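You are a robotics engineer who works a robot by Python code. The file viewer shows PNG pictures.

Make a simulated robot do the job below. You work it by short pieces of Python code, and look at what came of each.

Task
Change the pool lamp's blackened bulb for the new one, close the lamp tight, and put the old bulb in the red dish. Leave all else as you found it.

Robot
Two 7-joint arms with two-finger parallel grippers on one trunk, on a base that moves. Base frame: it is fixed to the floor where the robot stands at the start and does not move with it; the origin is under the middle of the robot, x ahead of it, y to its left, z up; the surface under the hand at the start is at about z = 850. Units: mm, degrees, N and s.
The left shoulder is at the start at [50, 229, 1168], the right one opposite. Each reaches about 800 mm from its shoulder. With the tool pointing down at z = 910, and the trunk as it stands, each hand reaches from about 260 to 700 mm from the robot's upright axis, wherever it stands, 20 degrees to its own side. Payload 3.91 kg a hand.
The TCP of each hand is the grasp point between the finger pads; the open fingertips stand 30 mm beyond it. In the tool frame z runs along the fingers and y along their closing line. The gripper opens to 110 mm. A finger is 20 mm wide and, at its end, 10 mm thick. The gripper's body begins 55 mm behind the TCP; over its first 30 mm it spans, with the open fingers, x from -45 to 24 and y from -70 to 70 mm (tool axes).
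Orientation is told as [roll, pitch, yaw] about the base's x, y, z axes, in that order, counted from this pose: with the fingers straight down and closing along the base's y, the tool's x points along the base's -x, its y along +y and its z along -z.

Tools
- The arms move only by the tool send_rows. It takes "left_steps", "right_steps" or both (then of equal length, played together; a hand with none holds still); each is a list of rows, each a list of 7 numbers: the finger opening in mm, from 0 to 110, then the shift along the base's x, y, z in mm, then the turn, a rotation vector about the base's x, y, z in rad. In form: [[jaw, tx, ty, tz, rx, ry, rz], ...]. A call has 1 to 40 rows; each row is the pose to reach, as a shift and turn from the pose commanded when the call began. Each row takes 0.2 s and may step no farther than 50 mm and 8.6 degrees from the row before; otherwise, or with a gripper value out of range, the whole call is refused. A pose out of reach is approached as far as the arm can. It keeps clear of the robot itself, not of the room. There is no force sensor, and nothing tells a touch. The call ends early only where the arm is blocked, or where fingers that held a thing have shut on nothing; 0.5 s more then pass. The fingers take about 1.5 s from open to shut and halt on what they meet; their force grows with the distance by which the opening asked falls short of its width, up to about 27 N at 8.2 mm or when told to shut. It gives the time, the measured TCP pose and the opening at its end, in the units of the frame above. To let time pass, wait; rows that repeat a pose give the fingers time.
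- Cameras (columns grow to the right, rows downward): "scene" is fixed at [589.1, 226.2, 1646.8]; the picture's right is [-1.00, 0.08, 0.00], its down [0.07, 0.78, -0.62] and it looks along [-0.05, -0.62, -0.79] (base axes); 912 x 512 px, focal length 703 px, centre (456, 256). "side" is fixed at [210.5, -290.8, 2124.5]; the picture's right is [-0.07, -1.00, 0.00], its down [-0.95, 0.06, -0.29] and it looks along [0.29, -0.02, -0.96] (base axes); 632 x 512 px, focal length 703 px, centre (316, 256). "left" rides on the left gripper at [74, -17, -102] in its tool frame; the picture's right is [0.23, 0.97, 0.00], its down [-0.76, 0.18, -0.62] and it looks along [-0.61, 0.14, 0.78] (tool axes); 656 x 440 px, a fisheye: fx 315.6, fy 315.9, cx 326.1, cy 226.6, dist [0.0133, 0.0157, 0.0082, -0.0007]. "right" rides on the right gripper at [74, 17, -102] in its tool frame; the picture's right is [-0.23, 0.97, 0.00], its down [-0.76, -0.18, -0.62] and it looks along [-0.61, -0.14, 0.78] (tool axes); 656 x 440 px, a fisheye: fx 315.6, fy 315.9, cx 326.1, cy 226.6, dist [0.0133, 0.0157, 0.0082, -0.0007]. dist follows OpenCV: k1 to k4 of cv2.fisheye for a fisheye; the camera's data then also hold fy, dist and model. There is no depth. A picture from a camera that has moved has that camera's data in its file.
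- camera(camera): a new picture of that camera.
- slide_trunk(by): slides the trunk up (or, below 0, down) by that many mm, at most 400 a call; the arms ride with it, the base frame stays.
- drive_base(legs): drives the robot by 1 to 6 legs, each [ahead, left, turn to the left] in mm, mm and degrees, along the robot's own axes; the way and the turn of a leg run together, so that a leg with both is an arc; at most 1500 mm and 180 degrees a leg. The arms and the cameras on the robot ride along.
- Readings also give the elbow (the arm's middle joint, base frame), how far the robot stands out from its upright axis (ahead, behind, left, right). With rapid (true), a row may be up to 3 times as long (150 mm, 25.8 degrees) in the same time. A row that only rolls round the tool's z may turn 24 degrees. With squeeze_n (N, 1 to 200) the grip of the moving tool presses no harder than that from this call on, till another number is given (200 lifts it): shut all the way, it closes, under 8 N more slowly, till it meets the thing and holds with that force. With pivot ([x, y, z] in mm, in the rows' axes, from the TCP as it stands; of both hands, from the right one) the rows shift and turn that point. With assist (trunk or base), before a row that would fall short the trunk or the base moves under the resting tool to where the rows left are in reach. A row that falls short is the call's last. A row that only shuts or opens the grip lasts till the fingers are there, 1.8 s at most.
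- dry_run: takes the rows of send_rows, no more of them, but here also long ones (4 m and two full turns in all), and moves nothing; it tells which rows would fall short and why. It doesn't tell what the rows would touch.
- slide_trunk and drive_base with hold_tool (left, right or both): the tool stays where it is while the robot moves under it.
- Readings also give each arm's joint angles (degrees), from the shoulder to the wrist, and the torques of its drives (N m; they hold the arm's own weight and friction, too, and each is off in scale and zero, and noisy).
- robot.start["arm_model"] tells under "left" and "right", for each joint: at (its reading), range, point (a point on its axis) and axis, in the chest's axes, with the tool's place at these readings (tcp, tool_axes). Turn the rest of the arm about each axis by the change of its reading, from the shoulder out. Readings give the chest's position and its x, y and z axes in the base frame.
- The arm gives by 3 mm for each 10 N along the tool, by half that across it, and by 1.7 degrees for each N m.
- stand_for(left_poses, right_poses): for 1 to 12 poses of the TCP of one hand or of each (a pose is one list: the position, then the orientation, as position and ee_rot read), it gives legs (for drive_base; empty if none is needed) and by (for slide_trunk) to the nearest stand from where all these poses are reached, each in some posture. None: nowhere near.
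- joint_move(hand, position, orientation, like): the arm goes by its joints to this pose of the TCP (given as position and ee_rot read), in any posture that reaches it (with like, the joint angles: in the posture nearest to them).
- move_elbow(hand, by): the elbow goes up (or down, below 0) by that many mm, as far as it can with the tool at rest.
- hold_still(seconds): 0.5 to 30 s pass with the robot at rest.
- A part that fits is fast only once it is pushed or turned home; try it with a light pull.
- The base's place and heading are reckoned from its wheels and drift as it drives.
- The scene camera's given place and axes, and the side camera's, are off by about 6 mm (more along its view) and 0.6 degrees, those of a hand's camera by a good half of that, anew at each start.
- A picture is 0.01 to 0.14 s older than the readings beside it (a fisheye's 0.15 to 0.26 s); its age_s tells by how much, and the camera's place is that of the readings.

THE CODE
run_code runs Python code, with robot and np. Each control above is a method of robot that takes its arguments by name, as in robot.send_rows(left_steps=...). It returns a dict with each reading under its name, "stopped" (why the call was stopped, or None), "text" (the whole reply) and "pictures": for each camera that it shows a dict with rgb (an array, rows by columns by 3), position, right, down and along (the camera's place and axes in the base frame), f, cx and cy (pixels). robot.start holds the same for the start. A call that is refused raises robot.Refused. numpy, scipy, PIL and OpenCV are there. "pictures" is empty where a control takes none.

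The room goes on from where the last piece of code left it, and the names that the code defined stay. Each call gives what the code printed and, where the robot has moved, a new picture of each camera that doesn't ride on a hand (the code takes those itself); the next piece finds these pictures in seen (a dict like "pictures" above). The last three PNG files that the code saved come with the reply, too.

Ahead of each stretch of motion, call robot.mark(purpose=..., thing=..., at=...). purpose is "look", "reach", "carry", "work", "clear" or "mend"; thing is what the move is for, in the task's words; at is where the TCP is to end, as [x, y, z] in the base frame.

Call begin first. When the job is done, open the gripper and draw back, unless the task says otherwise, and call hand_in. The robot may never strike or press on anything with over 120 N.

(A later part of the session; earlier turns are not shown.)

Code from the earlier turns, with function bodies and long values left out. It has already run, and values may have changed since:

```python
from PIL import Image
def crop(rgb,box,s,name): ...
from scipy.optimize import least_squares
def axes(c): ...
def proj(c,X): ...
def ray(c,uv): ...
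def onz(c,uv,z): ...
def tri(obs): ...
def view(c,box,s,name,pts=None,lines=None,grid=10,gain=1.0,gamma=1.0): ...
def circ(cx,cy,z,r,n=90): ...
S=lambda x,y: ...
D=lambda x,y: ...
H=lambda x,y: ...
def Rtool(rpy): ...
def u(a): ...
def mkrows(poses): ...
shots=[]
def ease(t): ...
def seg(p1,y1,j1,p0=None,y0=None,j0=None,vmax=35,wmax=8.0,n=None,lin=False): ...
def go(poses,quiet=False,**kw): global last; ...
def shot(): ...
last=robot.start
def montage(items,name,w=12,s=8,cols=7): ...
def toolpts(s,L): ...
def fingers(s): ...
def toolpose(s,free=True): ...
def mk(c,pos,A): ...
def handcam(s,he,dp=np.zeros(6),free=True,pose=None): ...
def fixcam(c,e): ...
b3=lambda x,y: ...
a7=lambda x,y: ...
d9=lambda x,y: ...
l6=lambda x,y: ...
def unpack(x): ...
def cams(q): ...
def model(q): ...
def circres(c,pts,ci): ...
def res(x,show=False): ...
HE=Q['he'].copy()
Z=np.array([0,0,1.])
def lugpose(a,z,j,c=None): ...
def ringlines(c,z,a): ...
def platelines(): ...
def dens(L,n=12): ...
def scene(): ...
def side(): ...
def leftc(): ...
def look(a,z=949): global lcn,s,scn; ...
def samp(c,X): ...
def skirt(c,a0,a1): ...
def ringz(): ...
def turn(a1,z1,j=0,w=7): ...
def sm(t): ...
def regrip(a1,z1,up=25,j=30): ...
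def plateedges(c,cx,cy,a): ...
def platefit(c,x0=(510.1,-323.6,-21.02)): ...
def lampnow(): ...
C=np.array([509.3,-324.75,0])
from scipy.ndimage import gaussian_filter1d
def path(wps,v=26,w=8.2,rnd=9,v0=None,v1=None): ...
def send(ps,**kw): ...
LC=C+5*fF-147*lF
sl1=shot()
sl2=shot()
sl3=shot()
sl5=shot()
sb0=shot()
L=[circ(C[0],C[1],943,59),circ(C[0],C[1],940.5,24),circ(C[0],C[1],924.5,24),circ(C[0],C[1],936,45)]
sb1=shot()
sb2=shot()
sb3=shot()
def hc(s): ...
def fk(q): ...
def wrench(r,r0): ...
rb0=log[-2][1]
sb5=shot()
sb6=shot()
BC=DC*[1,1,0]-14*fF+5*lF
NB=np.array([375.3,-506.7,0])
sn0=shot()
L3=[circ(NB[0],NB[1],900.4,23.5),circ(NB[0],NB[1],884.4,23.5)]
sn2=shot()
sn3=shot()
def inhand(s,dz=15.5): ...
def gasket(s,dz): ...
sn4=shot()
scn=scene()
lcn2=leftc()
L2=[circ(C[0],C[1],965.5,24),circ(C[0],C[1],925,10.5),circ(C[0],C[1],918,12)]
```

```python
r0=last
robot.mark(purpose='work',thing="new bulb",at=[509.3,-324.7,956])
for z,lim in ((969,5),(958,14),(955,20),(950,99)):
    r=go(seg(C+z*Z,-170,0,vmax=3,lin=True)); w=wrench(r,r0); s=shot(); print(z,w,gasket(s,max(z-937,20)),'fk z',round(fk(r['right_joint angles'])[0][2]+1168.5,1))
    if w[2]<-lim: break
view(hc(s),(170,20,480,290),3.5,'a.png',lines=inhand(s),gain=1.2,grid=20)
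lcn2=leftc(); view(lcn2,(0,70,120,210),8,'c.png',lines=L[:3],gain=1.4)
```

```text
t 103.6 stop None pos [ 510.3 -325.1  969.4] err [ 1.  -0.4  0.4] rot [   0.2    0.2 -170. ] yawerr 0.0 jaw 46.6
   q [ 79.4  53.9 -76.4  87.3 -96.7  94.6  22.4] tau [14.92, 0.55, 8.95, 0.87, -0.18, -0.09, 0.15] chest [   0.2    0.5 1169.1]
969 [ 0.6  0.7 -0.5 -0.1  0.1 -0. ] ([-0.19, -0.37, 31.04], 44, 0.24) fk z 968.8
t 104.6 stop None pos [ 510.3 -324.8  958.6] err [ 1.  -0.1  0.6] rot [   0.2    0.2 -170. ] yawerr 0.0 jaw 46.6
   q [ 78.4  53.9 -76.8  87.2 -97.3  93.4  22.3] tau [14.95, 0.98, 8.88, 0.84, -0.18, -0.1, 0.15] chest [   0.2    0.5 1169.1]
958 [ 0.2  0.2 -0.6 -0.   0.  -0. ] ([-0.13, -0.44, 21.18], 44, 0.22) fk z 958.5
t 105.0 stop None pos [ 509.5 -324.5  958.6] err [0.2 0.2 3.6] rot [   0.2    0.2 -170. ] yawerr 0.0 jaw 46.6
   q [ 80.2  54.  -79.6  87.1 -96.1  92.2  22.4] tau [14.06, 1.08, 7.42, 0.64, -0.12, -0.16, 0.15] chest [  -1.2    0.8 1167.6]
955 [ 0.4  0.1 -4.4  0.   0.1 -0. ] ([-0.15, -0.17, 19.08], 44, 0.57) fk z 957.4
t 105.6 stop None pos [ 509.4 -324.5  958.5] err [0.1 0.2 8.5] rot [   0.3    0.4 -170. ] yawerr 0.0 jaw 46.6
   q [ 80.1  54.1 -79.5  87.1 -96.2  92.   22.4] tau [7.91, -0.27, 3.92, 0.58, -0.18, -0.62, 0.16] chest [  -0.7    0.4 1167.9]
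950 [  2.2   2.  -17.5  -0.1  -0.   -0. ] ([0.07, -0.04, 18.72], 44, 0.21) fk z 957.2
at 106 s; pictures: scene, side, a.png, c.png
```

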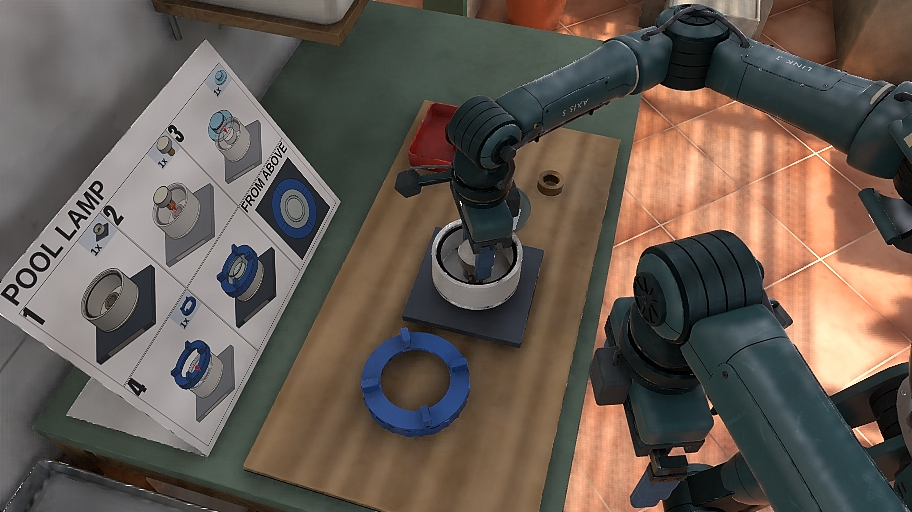

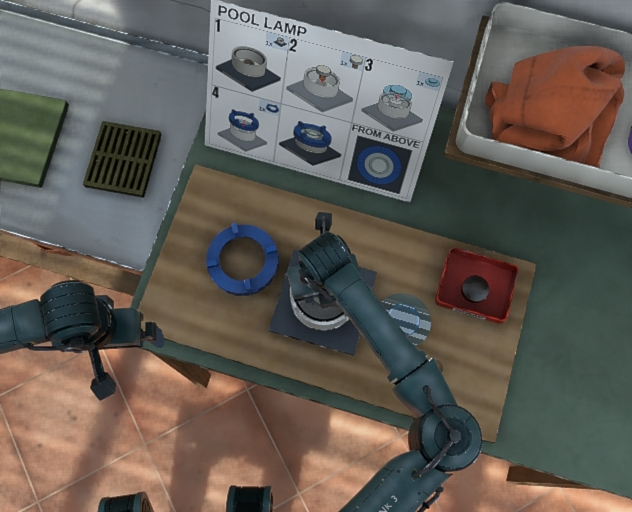

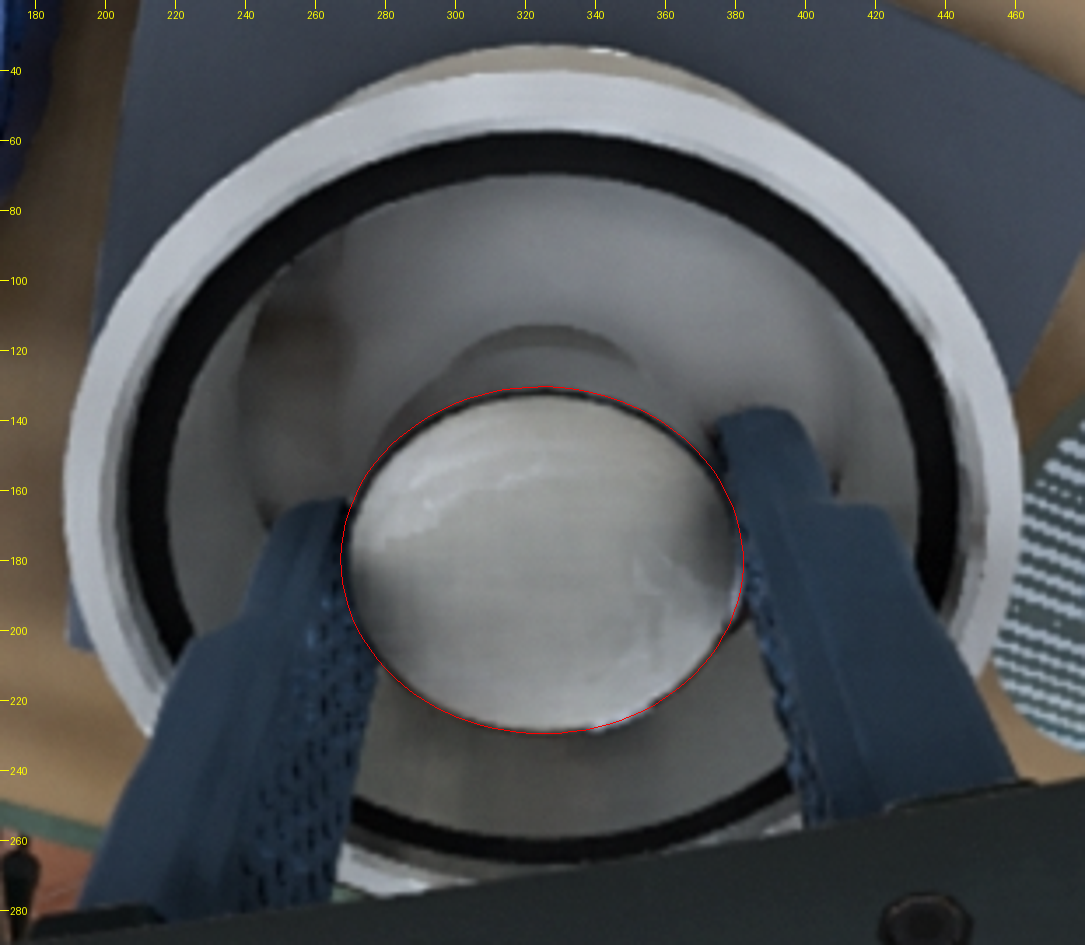

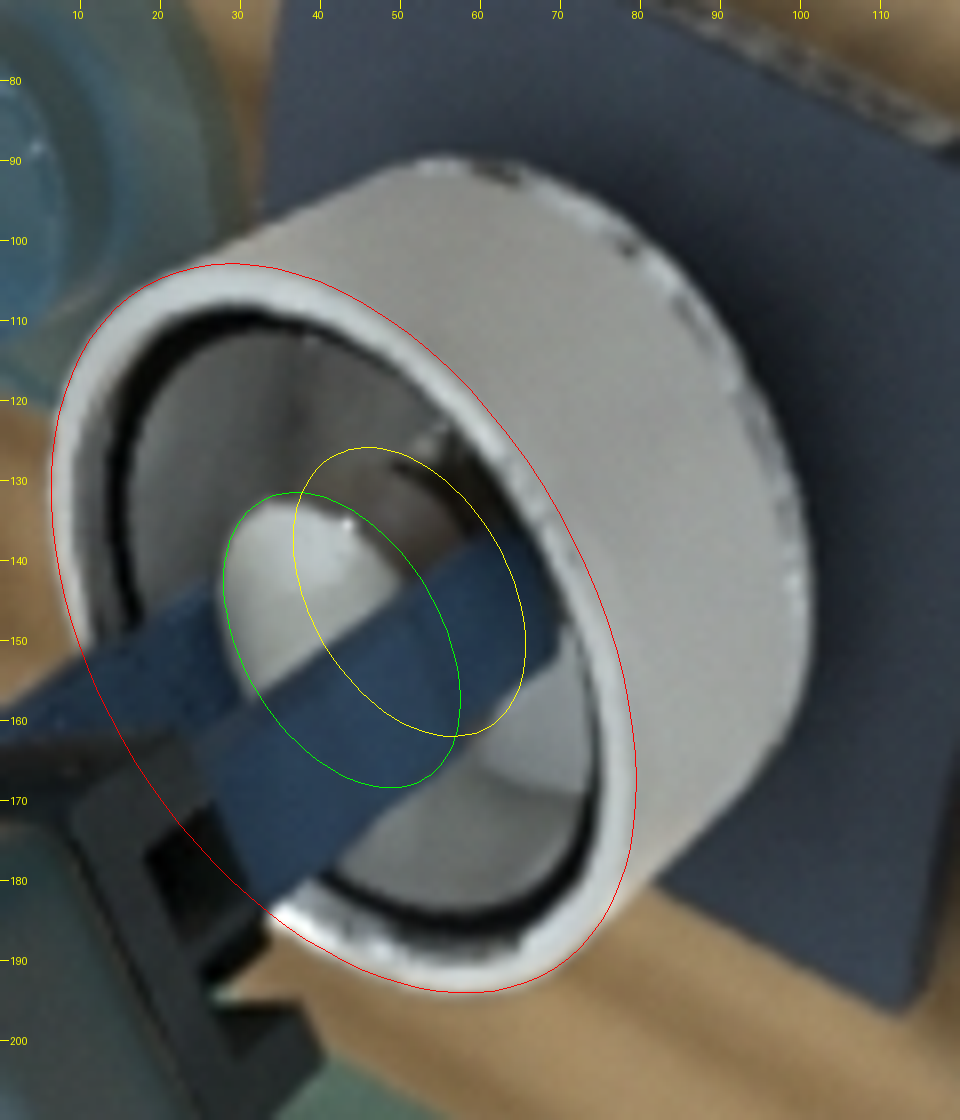

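```python
sn5=s
r=go([(C+z*Z,-170,0) for z in (953,955.5,957,957.6,957.8)]); w=wrench(r,r0); s=shot(); print(w,wrench(r,rb0),gasket(s,20),'fk z',round(fk(r['right_joint angles'])[0][2]+1168.5,1))
print('old',gasket(sb2,20),gasket(sb3,20))
view(hc(s),(170,20,480,290),3.5,'a.png',lines=inhand(s),gain=1.2,grid=20)
lcn2=leftc(); view(lcn2,(0,70,120,210),8,'c.png',lines=L[:3],gain=1.4)
```

```text
t 106.9 stop None pos [ 510.  -324.6  957.5] err [ 0.7  0.1 -0.3] rot [   0.2    0.2 -170. ] yawerr 0.0 jaw 46.6
   q [ 80.3  54.  -79.4  87.3 -96.   92.4  22.6] tau [15.89, 0.37, 9.25, 0.59, -0.1, 0.04, 0.11] chest [  -0.    -0.6 1167.1]
[ 1.4  0.3  1.1 -0.1  0.4  0. ] [ 1.1  0.2  1.4 -0.1  0.2  0. ] ([0.8, 0.69, 19.1], 44, 0.29) fk z 959.4
old ([0.57, 0.29, 19.63], 44, 0.27) ([0.58, 0.27, 20.36], 44, 0.31)
at 107 s; pictures: scene, side, a.png, c.png
```

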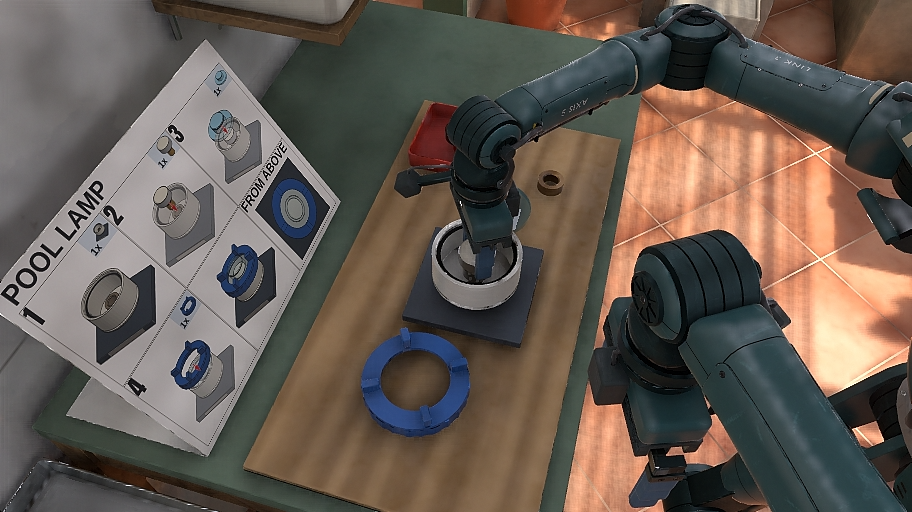

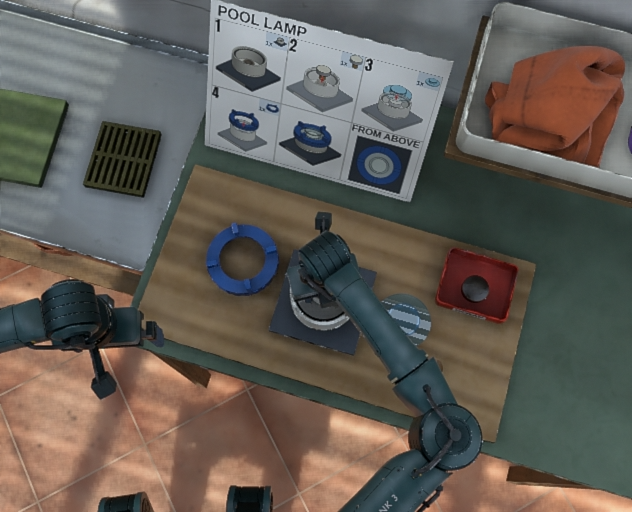

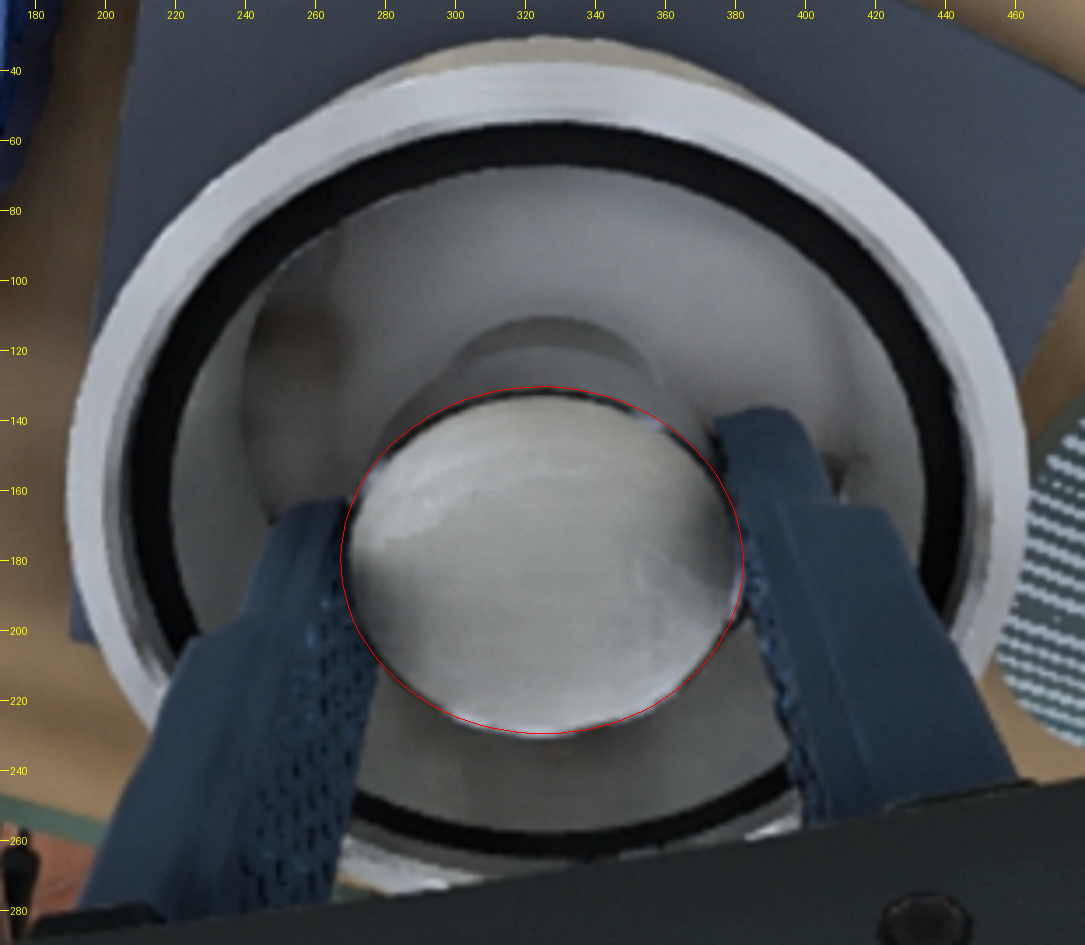

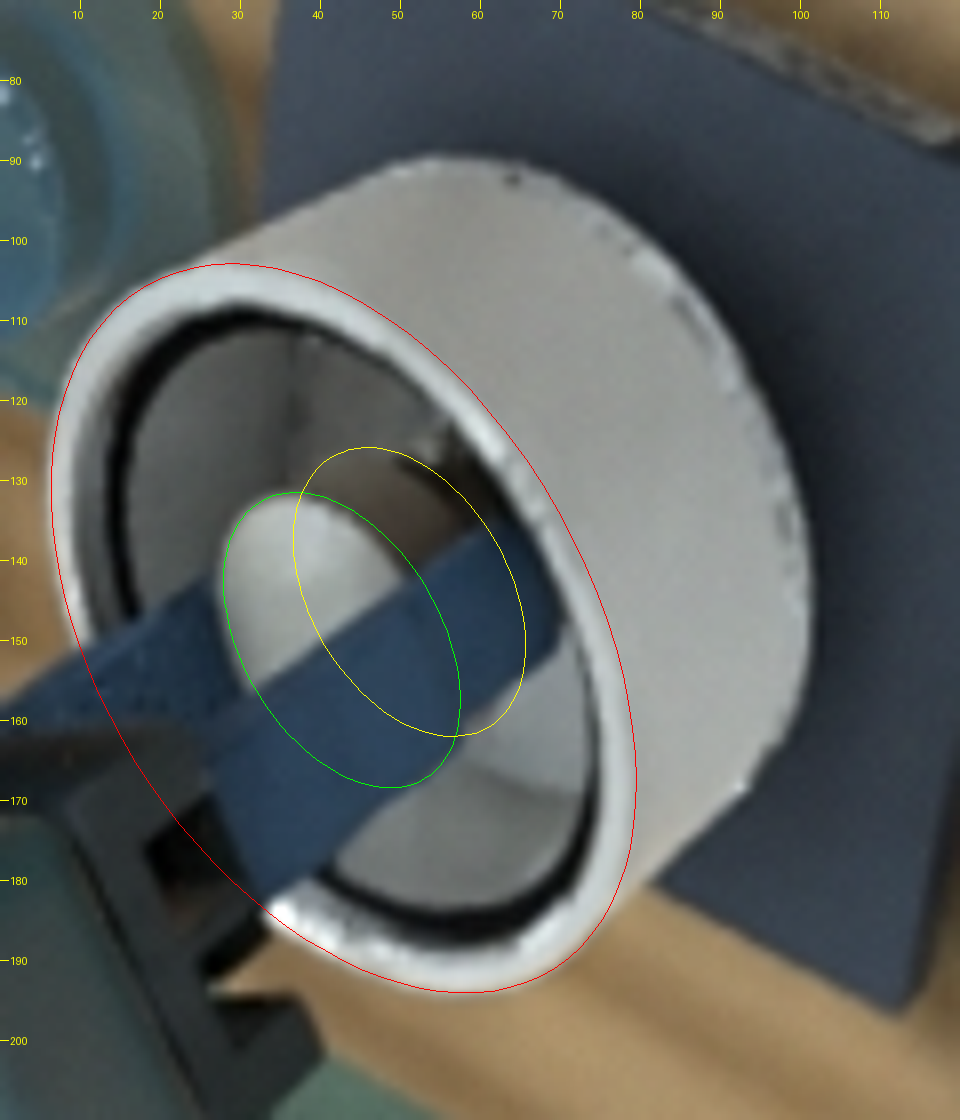

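```python
r=go([(C+z*Z,-170,0) for z in (958.6,958.9,959.0)]); w=wrench(r,r0); s=shot(); print(w,wrench(r,rb0),gasket(s,20),'fk z',round(fk(r['right_joint angles'])[0][2]+1168.5,1))
view(hc(s),(170,20,480,290),3.5,'a.png',lines=inhand(s),gain=1.2,grid=20)
```

```text
t 107.7 stop None pos [ 509.9 -324.8  959.8] err [ 0.6 -0.1  0.8] rot [   0.2    0.2 -170. ] yawerr 0.0 jaw 46.6
   q [ 80.4  54.2 -79.3  87.3 -96.   92.5  22.4] tau [15.83, 1.18, 9.32, 0.54, -0.02, 0.0, 0.12] chest [  -0.    -0.6 1167.2]
[ 0.5 -0.5  1.2  0.2  0.3  0. ] [ 0.2 -0.7  1.4  0.2  0.1  0. ] ([-0.2, 0.56, 20.88], 44, 2.21) fk z 960.8
at 108 s; pictures: scene, side, a.png
```

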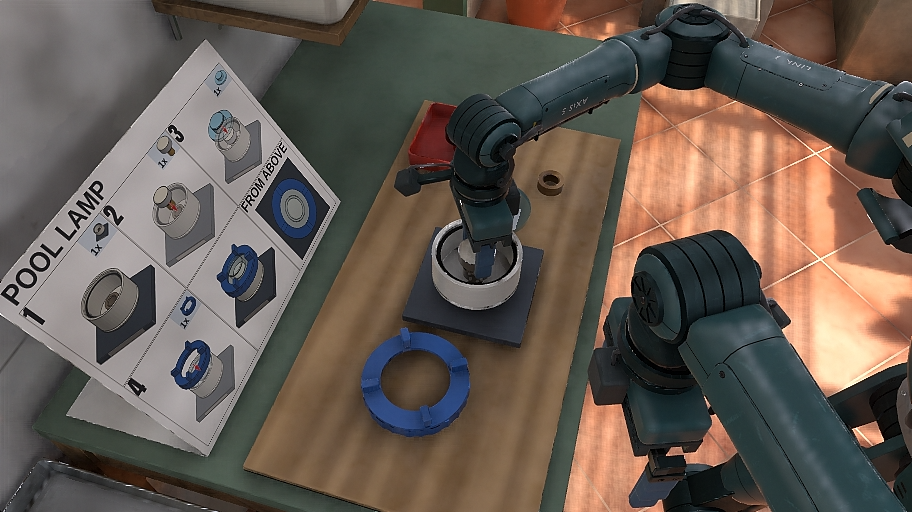

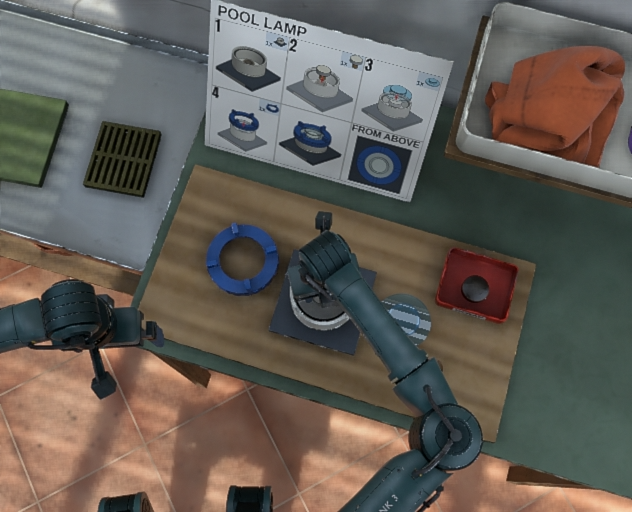

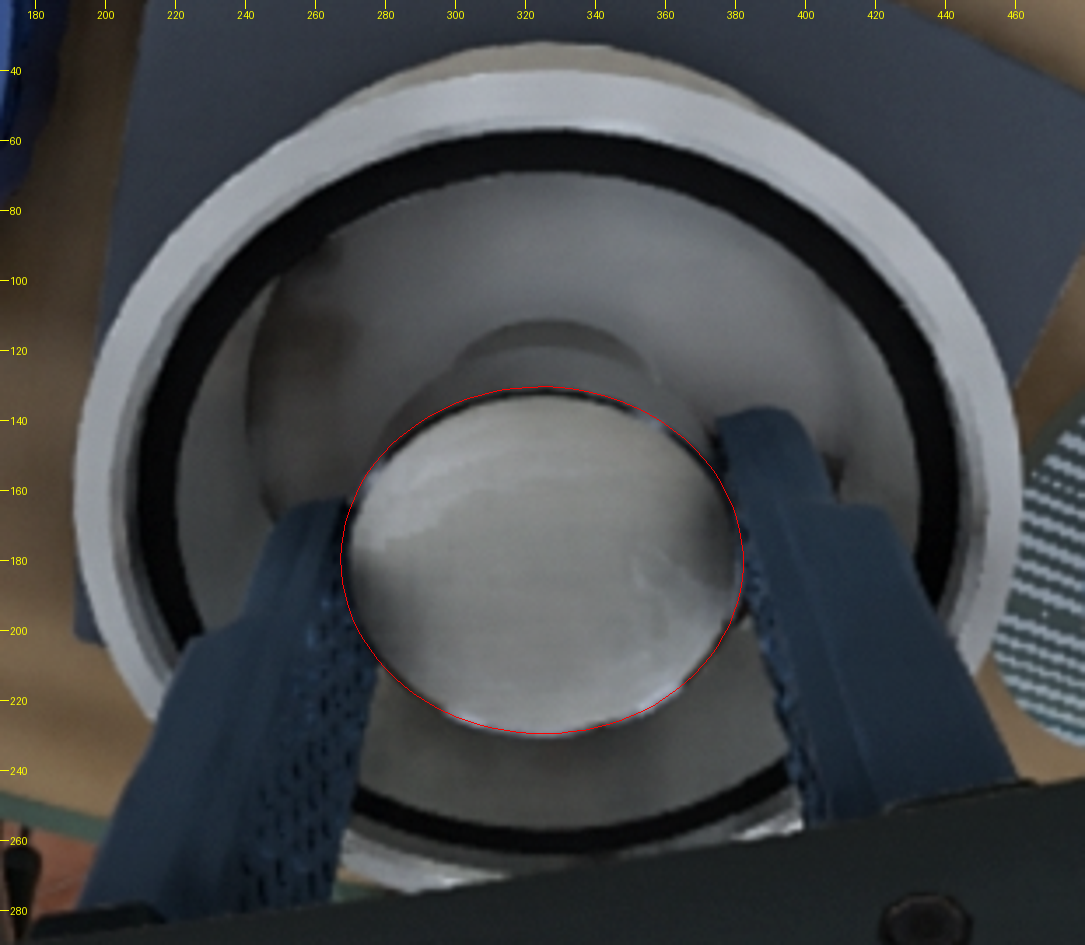

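```python
def edgefit(s,x0,R_,angs,sign,span=2.0):
    c=handcam(s,HE,pose=(np.zeros(3),np.eye(3))); x=np.array(x0,float)
    for it in range(3):
        pts=[]
        for a in angs:
            rs=np.arange(R_-span,R_+span,.04); X=x+rs[:,None]*u(a); v=gaussian_filter1d(np.log(samp(c,X).mean(1)+20),8,order=1)*(sign(a) if callable(sign) else sign)
            pts.append(proj(c,X[np.argmax(v)])[0])
        o=least_squares(lambda y:circres(c,pts,np.array([*y,R_])),x,loss='cauchy',f_scale=.4); x=o.x
    return x,float(np.median(np.abs(o.fun)))
GA=list(range(-76,77,4))+list(range(156,205,3))
idx={id(s_):i for i,s_ in enumerate(shots)}
for i in list(range(idx[id(sb1)],idx[id(sb5)]+1))+list(range(idx[id(sn4)],len(shots))):
    s_=shots[i]; z=s_['cmd']['p'][2]; g,e=edgefit(s_,[.3,0,max(z-937.6,19.2)],46.6,GA,-1)
    b,e2=edgefit(s_,[0,0,15.5],23.8,list(range(-50,51,4))+list(range(140,221,4)),1,span=1.2)
    print(i,'cmd',z,'housing',np.round(g,2).tolist(),round(e,2),'bulb',np.round(b,2).tolist(),round(e2,2),'rel',np.round(b-g,2).tolist(),'rpy',s_['rpy'])
for s_ in (sl1,sl2,sl3):
    g,e=edgefit(s_,[.3,0,s_['cmd']['p'][2]-943],58.5,list(range(-85,-35,3))+list(range(35,80,3))+list(range(150,211,3)),-1); print('lens',s_['cmd']['p'][2],np.round(g,2).tolist(),e)
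```

```text
29 cmd 956.0 housing [0.36, 0.4, 22.42] 0.15 bulb [3.3, 0.57, 10.27] 0.6 rel [2.94, 0.17, -12.15] rpy [   0.1   -0.2 -170.1]
30 cmd 956.0 housing [0.67, 0.55, 19.27] 0.18 bulb [1.09, 0.23, 13.58] 0.3 rel [0.42, -0.32, -5.69] rpy [   0.1   -0.2 -170.1]
31 cmd 959.0 housing [0.68, 0.51, 20.02] 0.12 bulb [1.1, 0.18, 13.57] 0.28 rel [0.41, -0.33, -6.45] rpy [   0.1   -0.2 -170.1]
32 cmd 959.0 housing [0.69, 0.5, 20.03] 0.12 bulb [1.13, 0.16, 13.51] 0.3 rel [0.44, -0.34, -6.53] rpy [   0.1   -0.2 -170.1]
33 cmd 962.0 housing [-0.18, 0.23, 23.4] 0.1 bulb [1.29, 0.1, 13.39] 0.4 rel [1.47, -0.13, -10.01] rpy [   0.1   -0.2 -170.1]
40 cmd 981.0 housing [1.06, 0.31, 43.09] 0.09 bulb [-1.72, -0.71, 20.7] 0.43 rel [-2.79, -1.02, -22.39] rpy [   0.2    0.2 -170. ]
41 cmd 969.0 housing [-0.05, -0.2, 30.62] 0.1 bulb [-1.09, -0.49, 18.92] 0.36 rel [-1.04, -0.29, -11.7] rpy [   0.2    0.2 -170. ]
42 cmd 958.0 housing [-0.04, -0.26, 20.88] 0.1 bulb [-1.37, -0.65, 19.68] 0.35 rel [-1.33, -0.39, -1.21] rpy [   0.2    0.2 -170. ]
43 cmd 955.0 housing [-0.06, 0.03, 18.84] 0.1 bulb [-1.27, -0.7, 19.33] 0.36 rel [-1.21, -0.73, 0.49] rpy [   0.2    0.2 -170. ]
44 cmd 950.0 housing [0.12, 0.14, 18.54] 0.1 bulb [1.2, 0.37, 12.45] 0.19 rel [1.07, 0.23, -6.08] rpy [   0.3    0.4 -170. ]
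45 cmd 957.8 housing [0.88, 0.88, 18.8] 0.1 bulb [-1.24, -0.79, 19.27] 0.55 rel [-2.12, -1.67, 0.47] rpy [   0.2    0.2 -170. ]
46 cmd 959.0 housing [-0.08, 0.69, 20.53] 0.11 bulb [-1.32, -0.61, 19.55] 0.38 rel [-1.25, -1.3, -0.98] rpy [   0.2    0.2 -170. ]
lens 977.0 [-0.67, -0.39, 34.47] 0.15170146864822145
lens 977.0 [-0.69, -0.36, 34.44] 0.16798389138974443
lens 980.0 [-0.67, -0.19, 36.21] 0.15610965022337842
at 108 s; pictures: none, as the robot has not moved
```

```python
robot.mark(purpose='work',thing="new bulb",at=[509.3,-324.7,957])
r=go([(C+z*Z,-170,0) for z in (963,970,976,979,977,973,969,965)],squeeze_n=200); w=wrench(r,rb0); print(w)
if w[2]>-4:
    r=go([(C+z*Z,-170,0) for z in (961,957,953,950,947,945.5,945,944.7)]); s=shot(); print(wrench(r,rb0),edgefit(s,[.3,0,19],46.6,GA,-1))
    view(hc(s),(170,20,480,290),3,'a.png',lines=inhand(s),gain=1.2,grid=20)
    r=go([(C+z*Z,-170,0) for z in (949,954,957,957.7,957.9,958.0)]); s=shot(); print(wrench(r,rb0),edgefit(s,[.3,0,19],46.6,GA,-1))
    view(hc(s),(170,20,480,290),3,'b.png',lines=inhand(s),gain=1.2,grid=20)
```

```text
t 109.7 stop None pos [ 509.4 -324.4  966.2] err [0.1 0.4 1.2] rot [   0.2    0.2 -170. ] yawerr 0.0 jaw 46.6
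   q [ 80.8  54.2 -78.8  87.5 -95.7  93.4  22.5] tau [14.88, 1.24, 9.09, 1.0, -0.18, -0.1, 0.18] chest [   0.1   -0.6 1167.2]
[-0.8  0.1  0.  -0.  -0.3 -0. ]
t 111.3 stop None pos [ 507.6 -324.8  957.6] err [-1.7 -0.1 12.9] rot [   0.2    0.4 -170. ] yawerr 0.0 jaw 46.6
   q [ 79.6  54.1 -79.   87.3 -96.4  92.   22.5] tau [3.54, -0.23, 0.57, 0.13, -0.51, -0.63, 0.11] chest [  -1.8    1.1 1166.5]
[  2.4   1.3 -27.6  -0.3  -0.3   0. ] (array([ 0.3,  1.1, 18.4]), 0.11034708742270974)
t 112.8 stop None pos [ 508.4 -325.   959.1] err [-0.9 -0.2  1.1] rot [   0.1    0.  -170.1] yawerr -0.1 jaw 46.6
   q [ 80.   54.2 -78.8  87.3 -96.1  92.7  22.5] tau [15.91, 0.45, 9.19, 0.71, -0.05, 0.11, 0.13] chest [  -0.9    0.  1168. ]
[ 0.5  0.3  1.5 -0.1  0.2 -0. ] (array([ 0.8,  0.1, 19.8]), 0.13978919616082033)
at 113 s; pictures: scene, side, a.png, b.png
```

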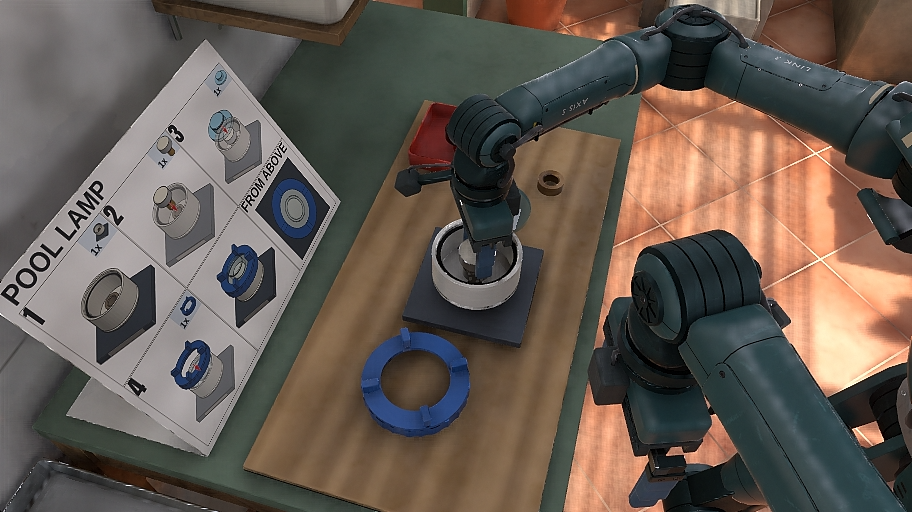

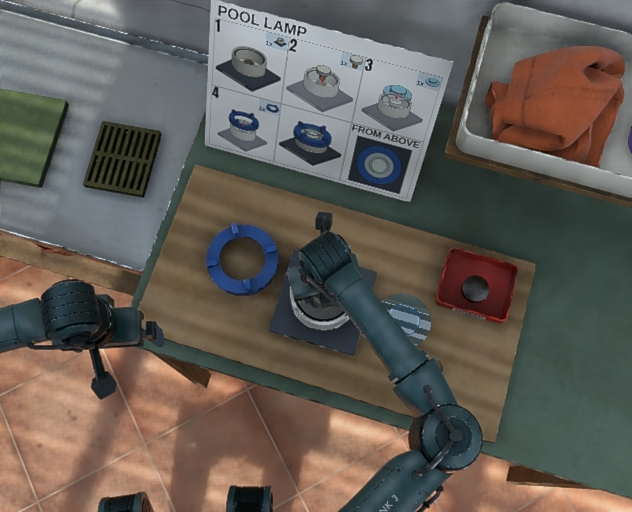

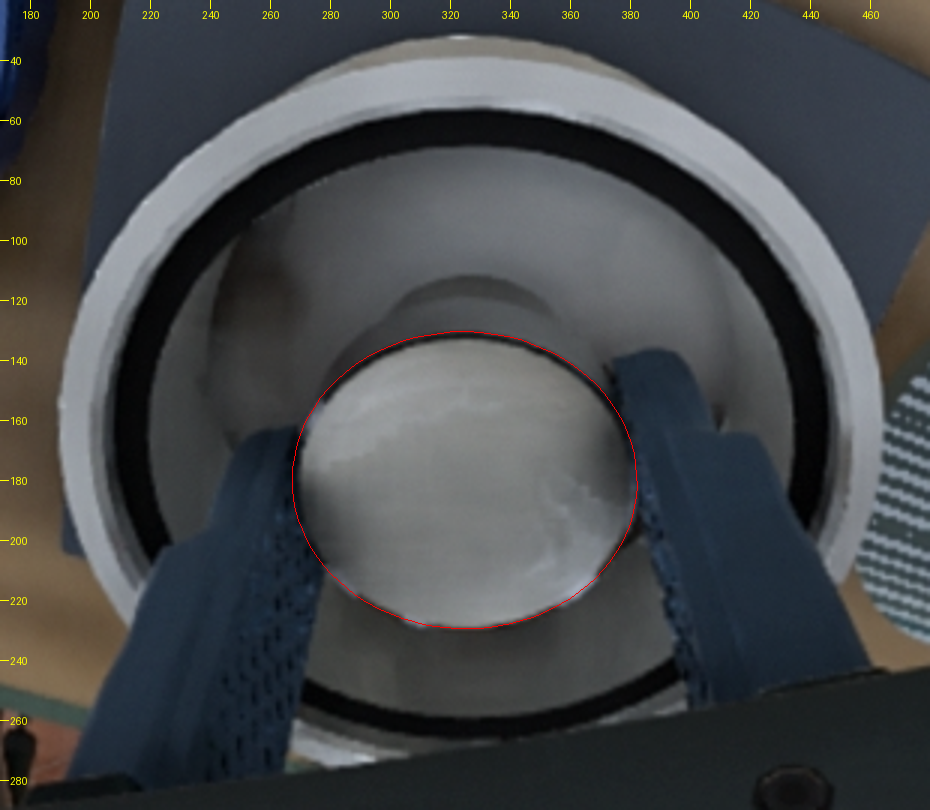

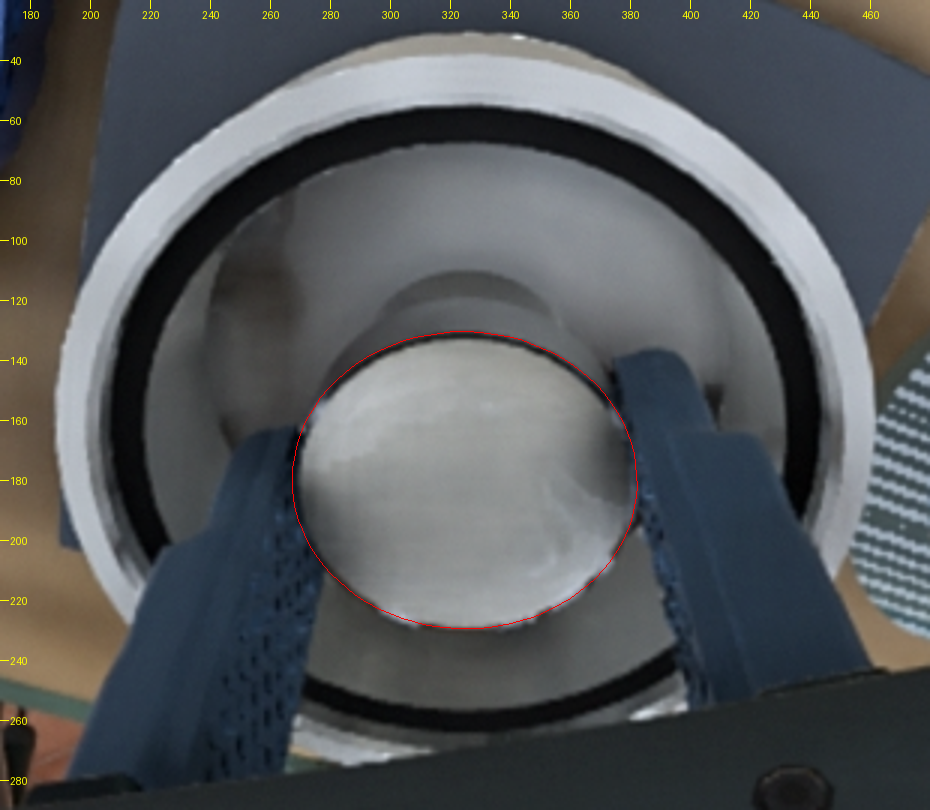

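```python
robot.mark(purpose='work',thing="new bulb",at=[509.3,-324.7,957])
r=go([(C+z*Z,-170,0) for z in (955,952,951)]); print(wrench(r,rb0))
robot.mark(purpose='clear',thing="new bulb",at=[509.3,-324.7,957])
go([(C+955.5*Z,-170,0),(C+955.5*Z,-170,60)]); sn6=shot()
robot.mark(purpose='reach',thing="pool lamp's lens",at=[float(LC[0]),float(LC[1]),901.5])
send(path([(C+1000*Z,-170,60),(C+(LC-C)*.8+1000*Z,-100,74),(LC+950*Z,-80,74),(LC+901.5*Z,-80,74)],v=32,rnd=7,v1=3))
sl6=shot(); scn=scene(); lcn2=leftc()
im=np.concatenate([sl5['rgb'][30:280,170:480],sl6['rgb'][30:280,170:480]],1); Image.fromarray(im).resize((1550,625),Image.BICUBIC).save('a.png')
view(scn,(410,150,580,320),6,'b.png',lines=L[:2],gain=1.4)
view(lcn2,(0,70,120,210),7,'c.png',lines=L[:3],gain=1.4)
```

```text
t 113.6 stop None pos [ 507.7 -326.   956.9] err [-1.6 -1.2  5.9] rot [   0.2    0.5 -170.1] yawerr -0.1 jaw 46.6
   q [ 79.6  54.3 -78.8  87.6 -96.5  92.2  22.6] tau [8.54, 0.22, 4.43, 0.97, 0.13, -0.23, 0.16] chest [  -2.    -0.3 1168.2]
[ -0.9   1.7 -14.5  -0.   -0.2  -0. ]
t 114.3 stop None pos [ 507.9 -323.   956.7] err [-1.4  1.8  1.2] rot [   0.1    0.  -169.9] yawerr 0.1 jaw 59.3
   q [ 79.7  54.1 -78.8  87.6 -96.2  92.6  22.7] tau [14.33, 1.3, 8.93, 0.63, -0.18, -0.12, 0.12] chest [  -0.7   -1.1 1166.6]
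t 119.0 stop None pos [ 463.6 -464.5  902.4] err [-0.1  0.1  0.9] rot [ -0.1  -0.1 -80.1] yawerr -0.1 jaw 73.4
   q [ 72.3  69.8 -80.4  83.2 -95.2  82.5 -86.6] tau [12.19, 2.83, 9.02, 0.95, -0.01, 0.05, 0.16] chest [   0.1   -0.3 1169.5]
at 119 s; pictures: scene, side, a.png, b.png, c.png
```

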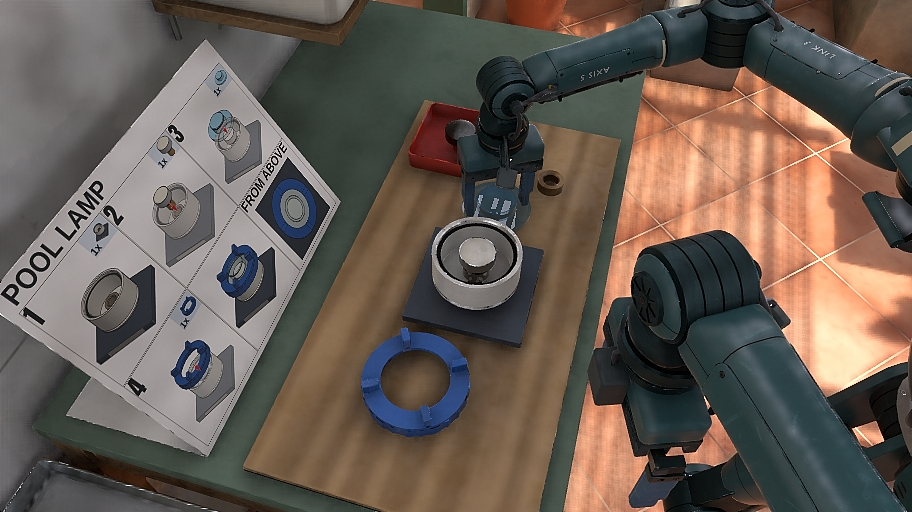

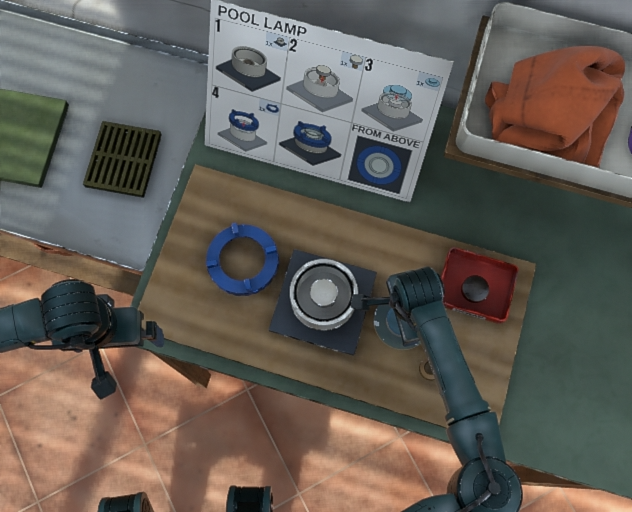

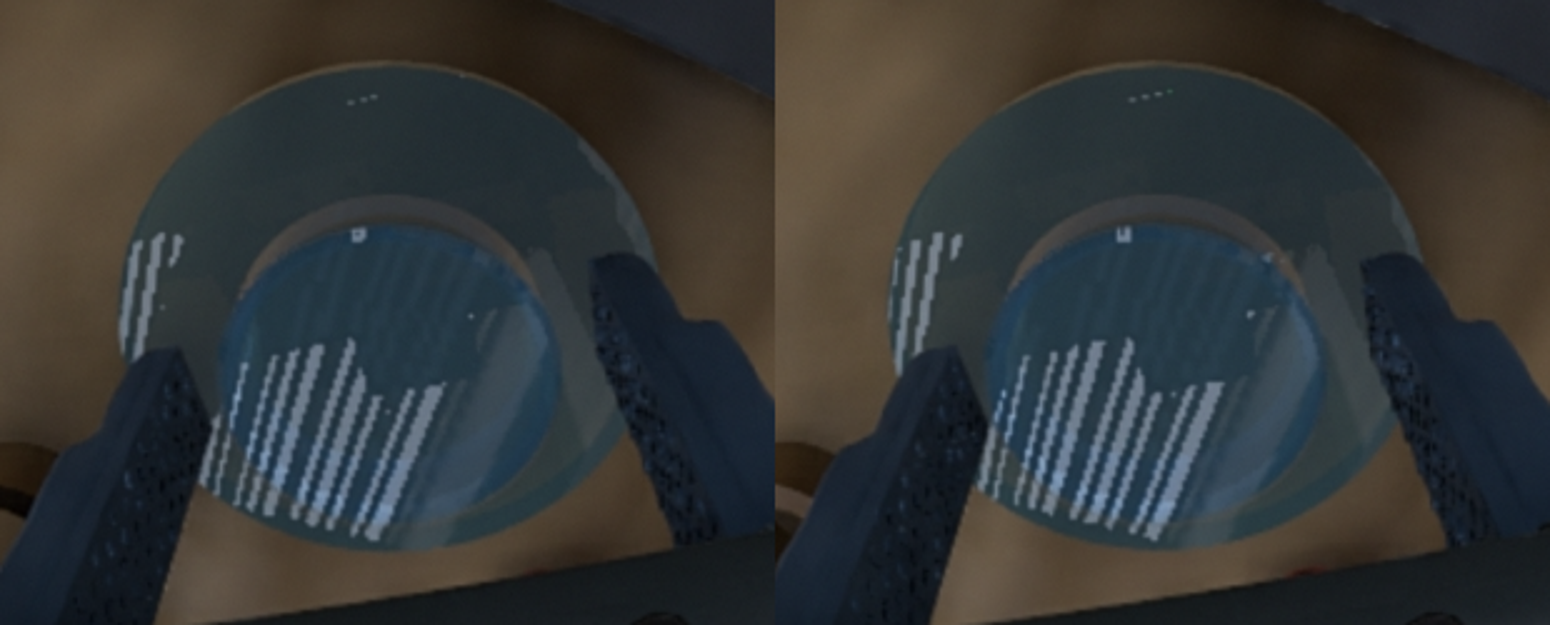

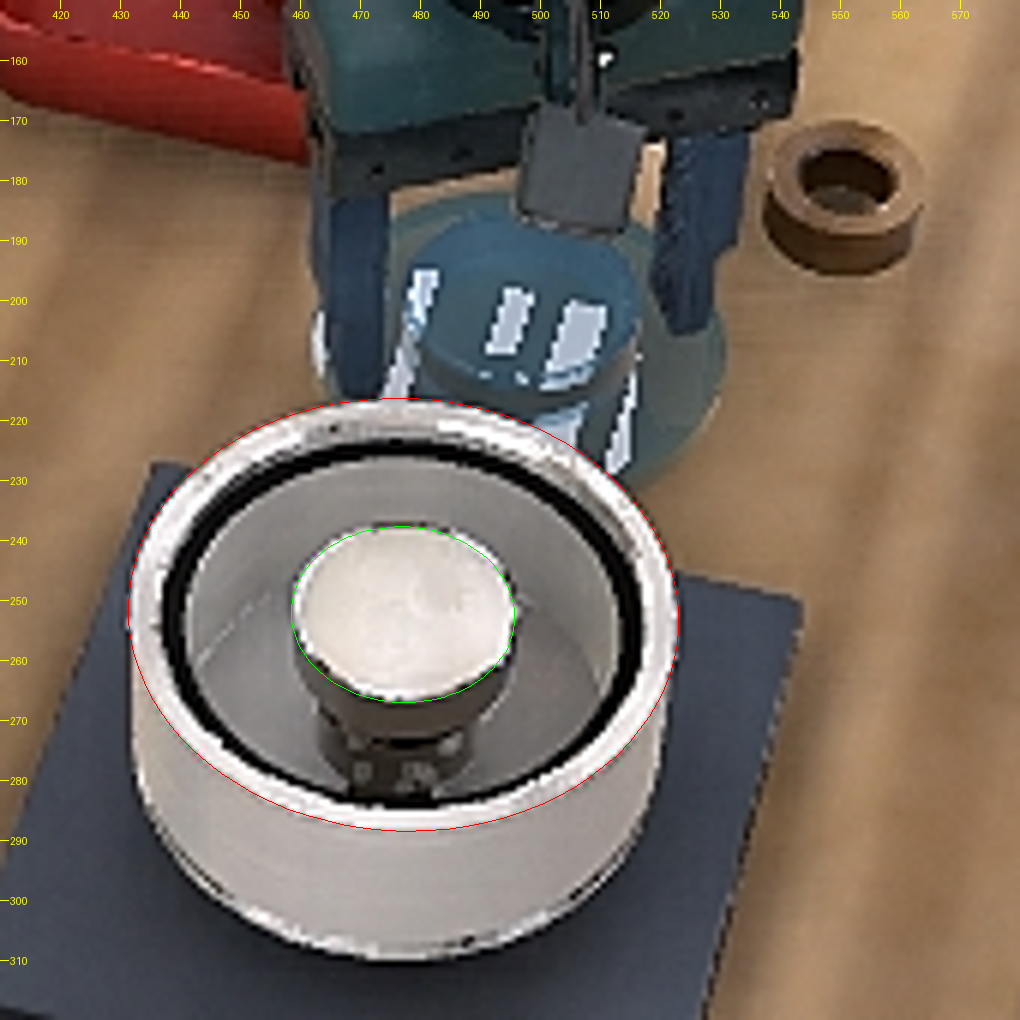

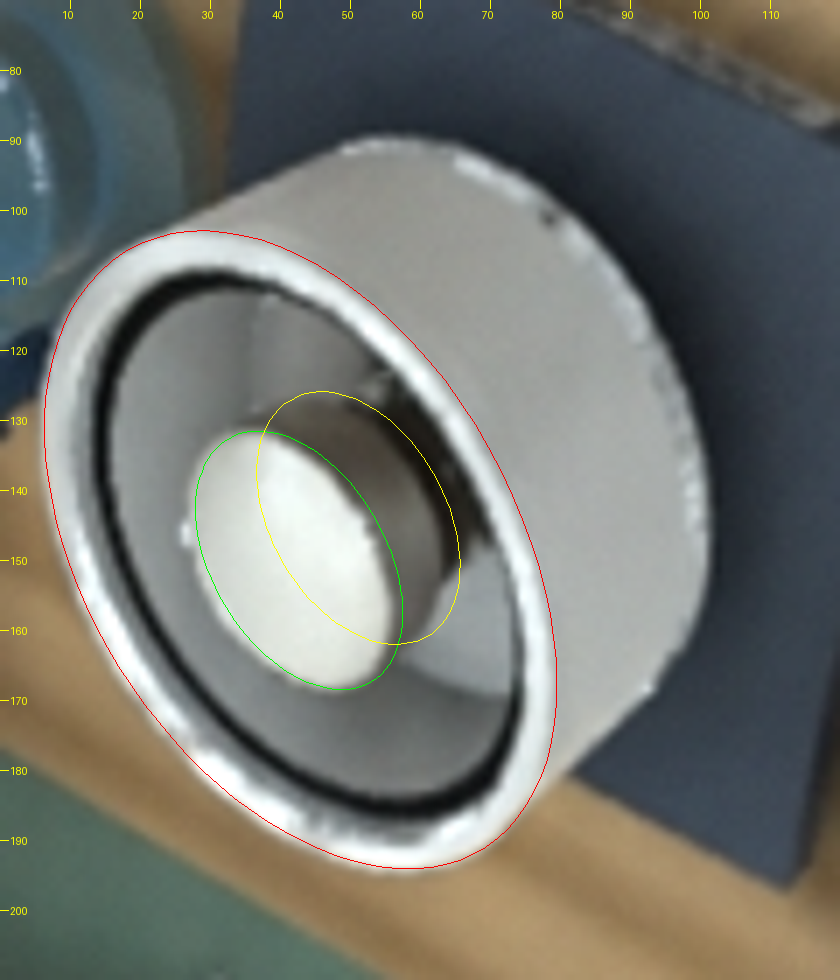

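```python
go([(LC+901.5*Z,-80,0)]); sl7=shot()
robot.mark(purpose='carry',thing="pool lamp's lens",at=[509.3,-324.7,977])
send(path([(LC+970*Z,-80,0),(LC+(C-LC)*.15+1008*Z,-80,0),(C+1008*Z,-80,0),(C+987*Z,-80,0)],rnd=6,v1=1.5))
sl8=shot()
RA=list(range(-85,-35,3))+list(range(35,80,3))
for s_ in (sl2,sl3,sl8):
    g,e=edgefit(s_,[-.6,-.3,s_['cmd']['p'][2]-942.8],58.5,RA,-1); print('rim',s_['cmd']['p'][2],np.round(g,2).tolist(),round(e,2))
im=np.concatenate([sl2['rgb'][20:280,170:480],sl8['rgb'][20:280,170:480]],1); Image.fromarray(np.clip(im*1.4,0,255).astype(np.uint8)).resize((1550,650),Image.BICUBIC).save('a.png')
view(hc(sl8),(170,20,480,280),3.5,'b.png',lines=[circ(C[0],C[1],943,58.5),circ(C[0],C[1],953.5,51.5)],gain=1.4,grid=20)
view(hc(sl2),(170,20,480,280),3.5,'c.png',lines=[circ(C[0],C[1],943,58.5),circ(C[0],C[1],943.5,51.5)],gain=1.4,grid=20)
```

```text
t 120.0 stop None pos [ 463.5 -464.5  902.6] err [-0.2  0.1  1.1] rot [ -0.3   0.1 -80.2] yawerr -0.2 jaw 58.2
   q [ 72.3  69.7 -80.3  83.2 -95.2  82.5 -86.6] tau [12.12, 2.78, 8.67, 0.84, -0.13, -0.07, 0.14] chest [   0.    -0.3 1169.5]
t 123.5 stop None pos [ 508.7 -324.3  987. ] err [-0.6  0.4  0. ] rot [ -0.3   0.1 -80.2] yawerr -0.2 jaw 58.2
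   q [ 83.2  54.  -78.4  87.1 -94.3  96.  -67.3] tau [15.1, -0.04, 9.12, 1.05, -0.16, -0.12, 0.18] chest [   0.4    1.  1167.5]
rim 977.0 [-0.71, -0.35, 34.42] 0.14
rim 980.0 [-0.64, -0.18, 36.26] 0.16
rim 987.0 [-0.3, 0.24, 45.37] 0.12
at 124 s; pictures: scene, side, a.png, b.png, c.png
```

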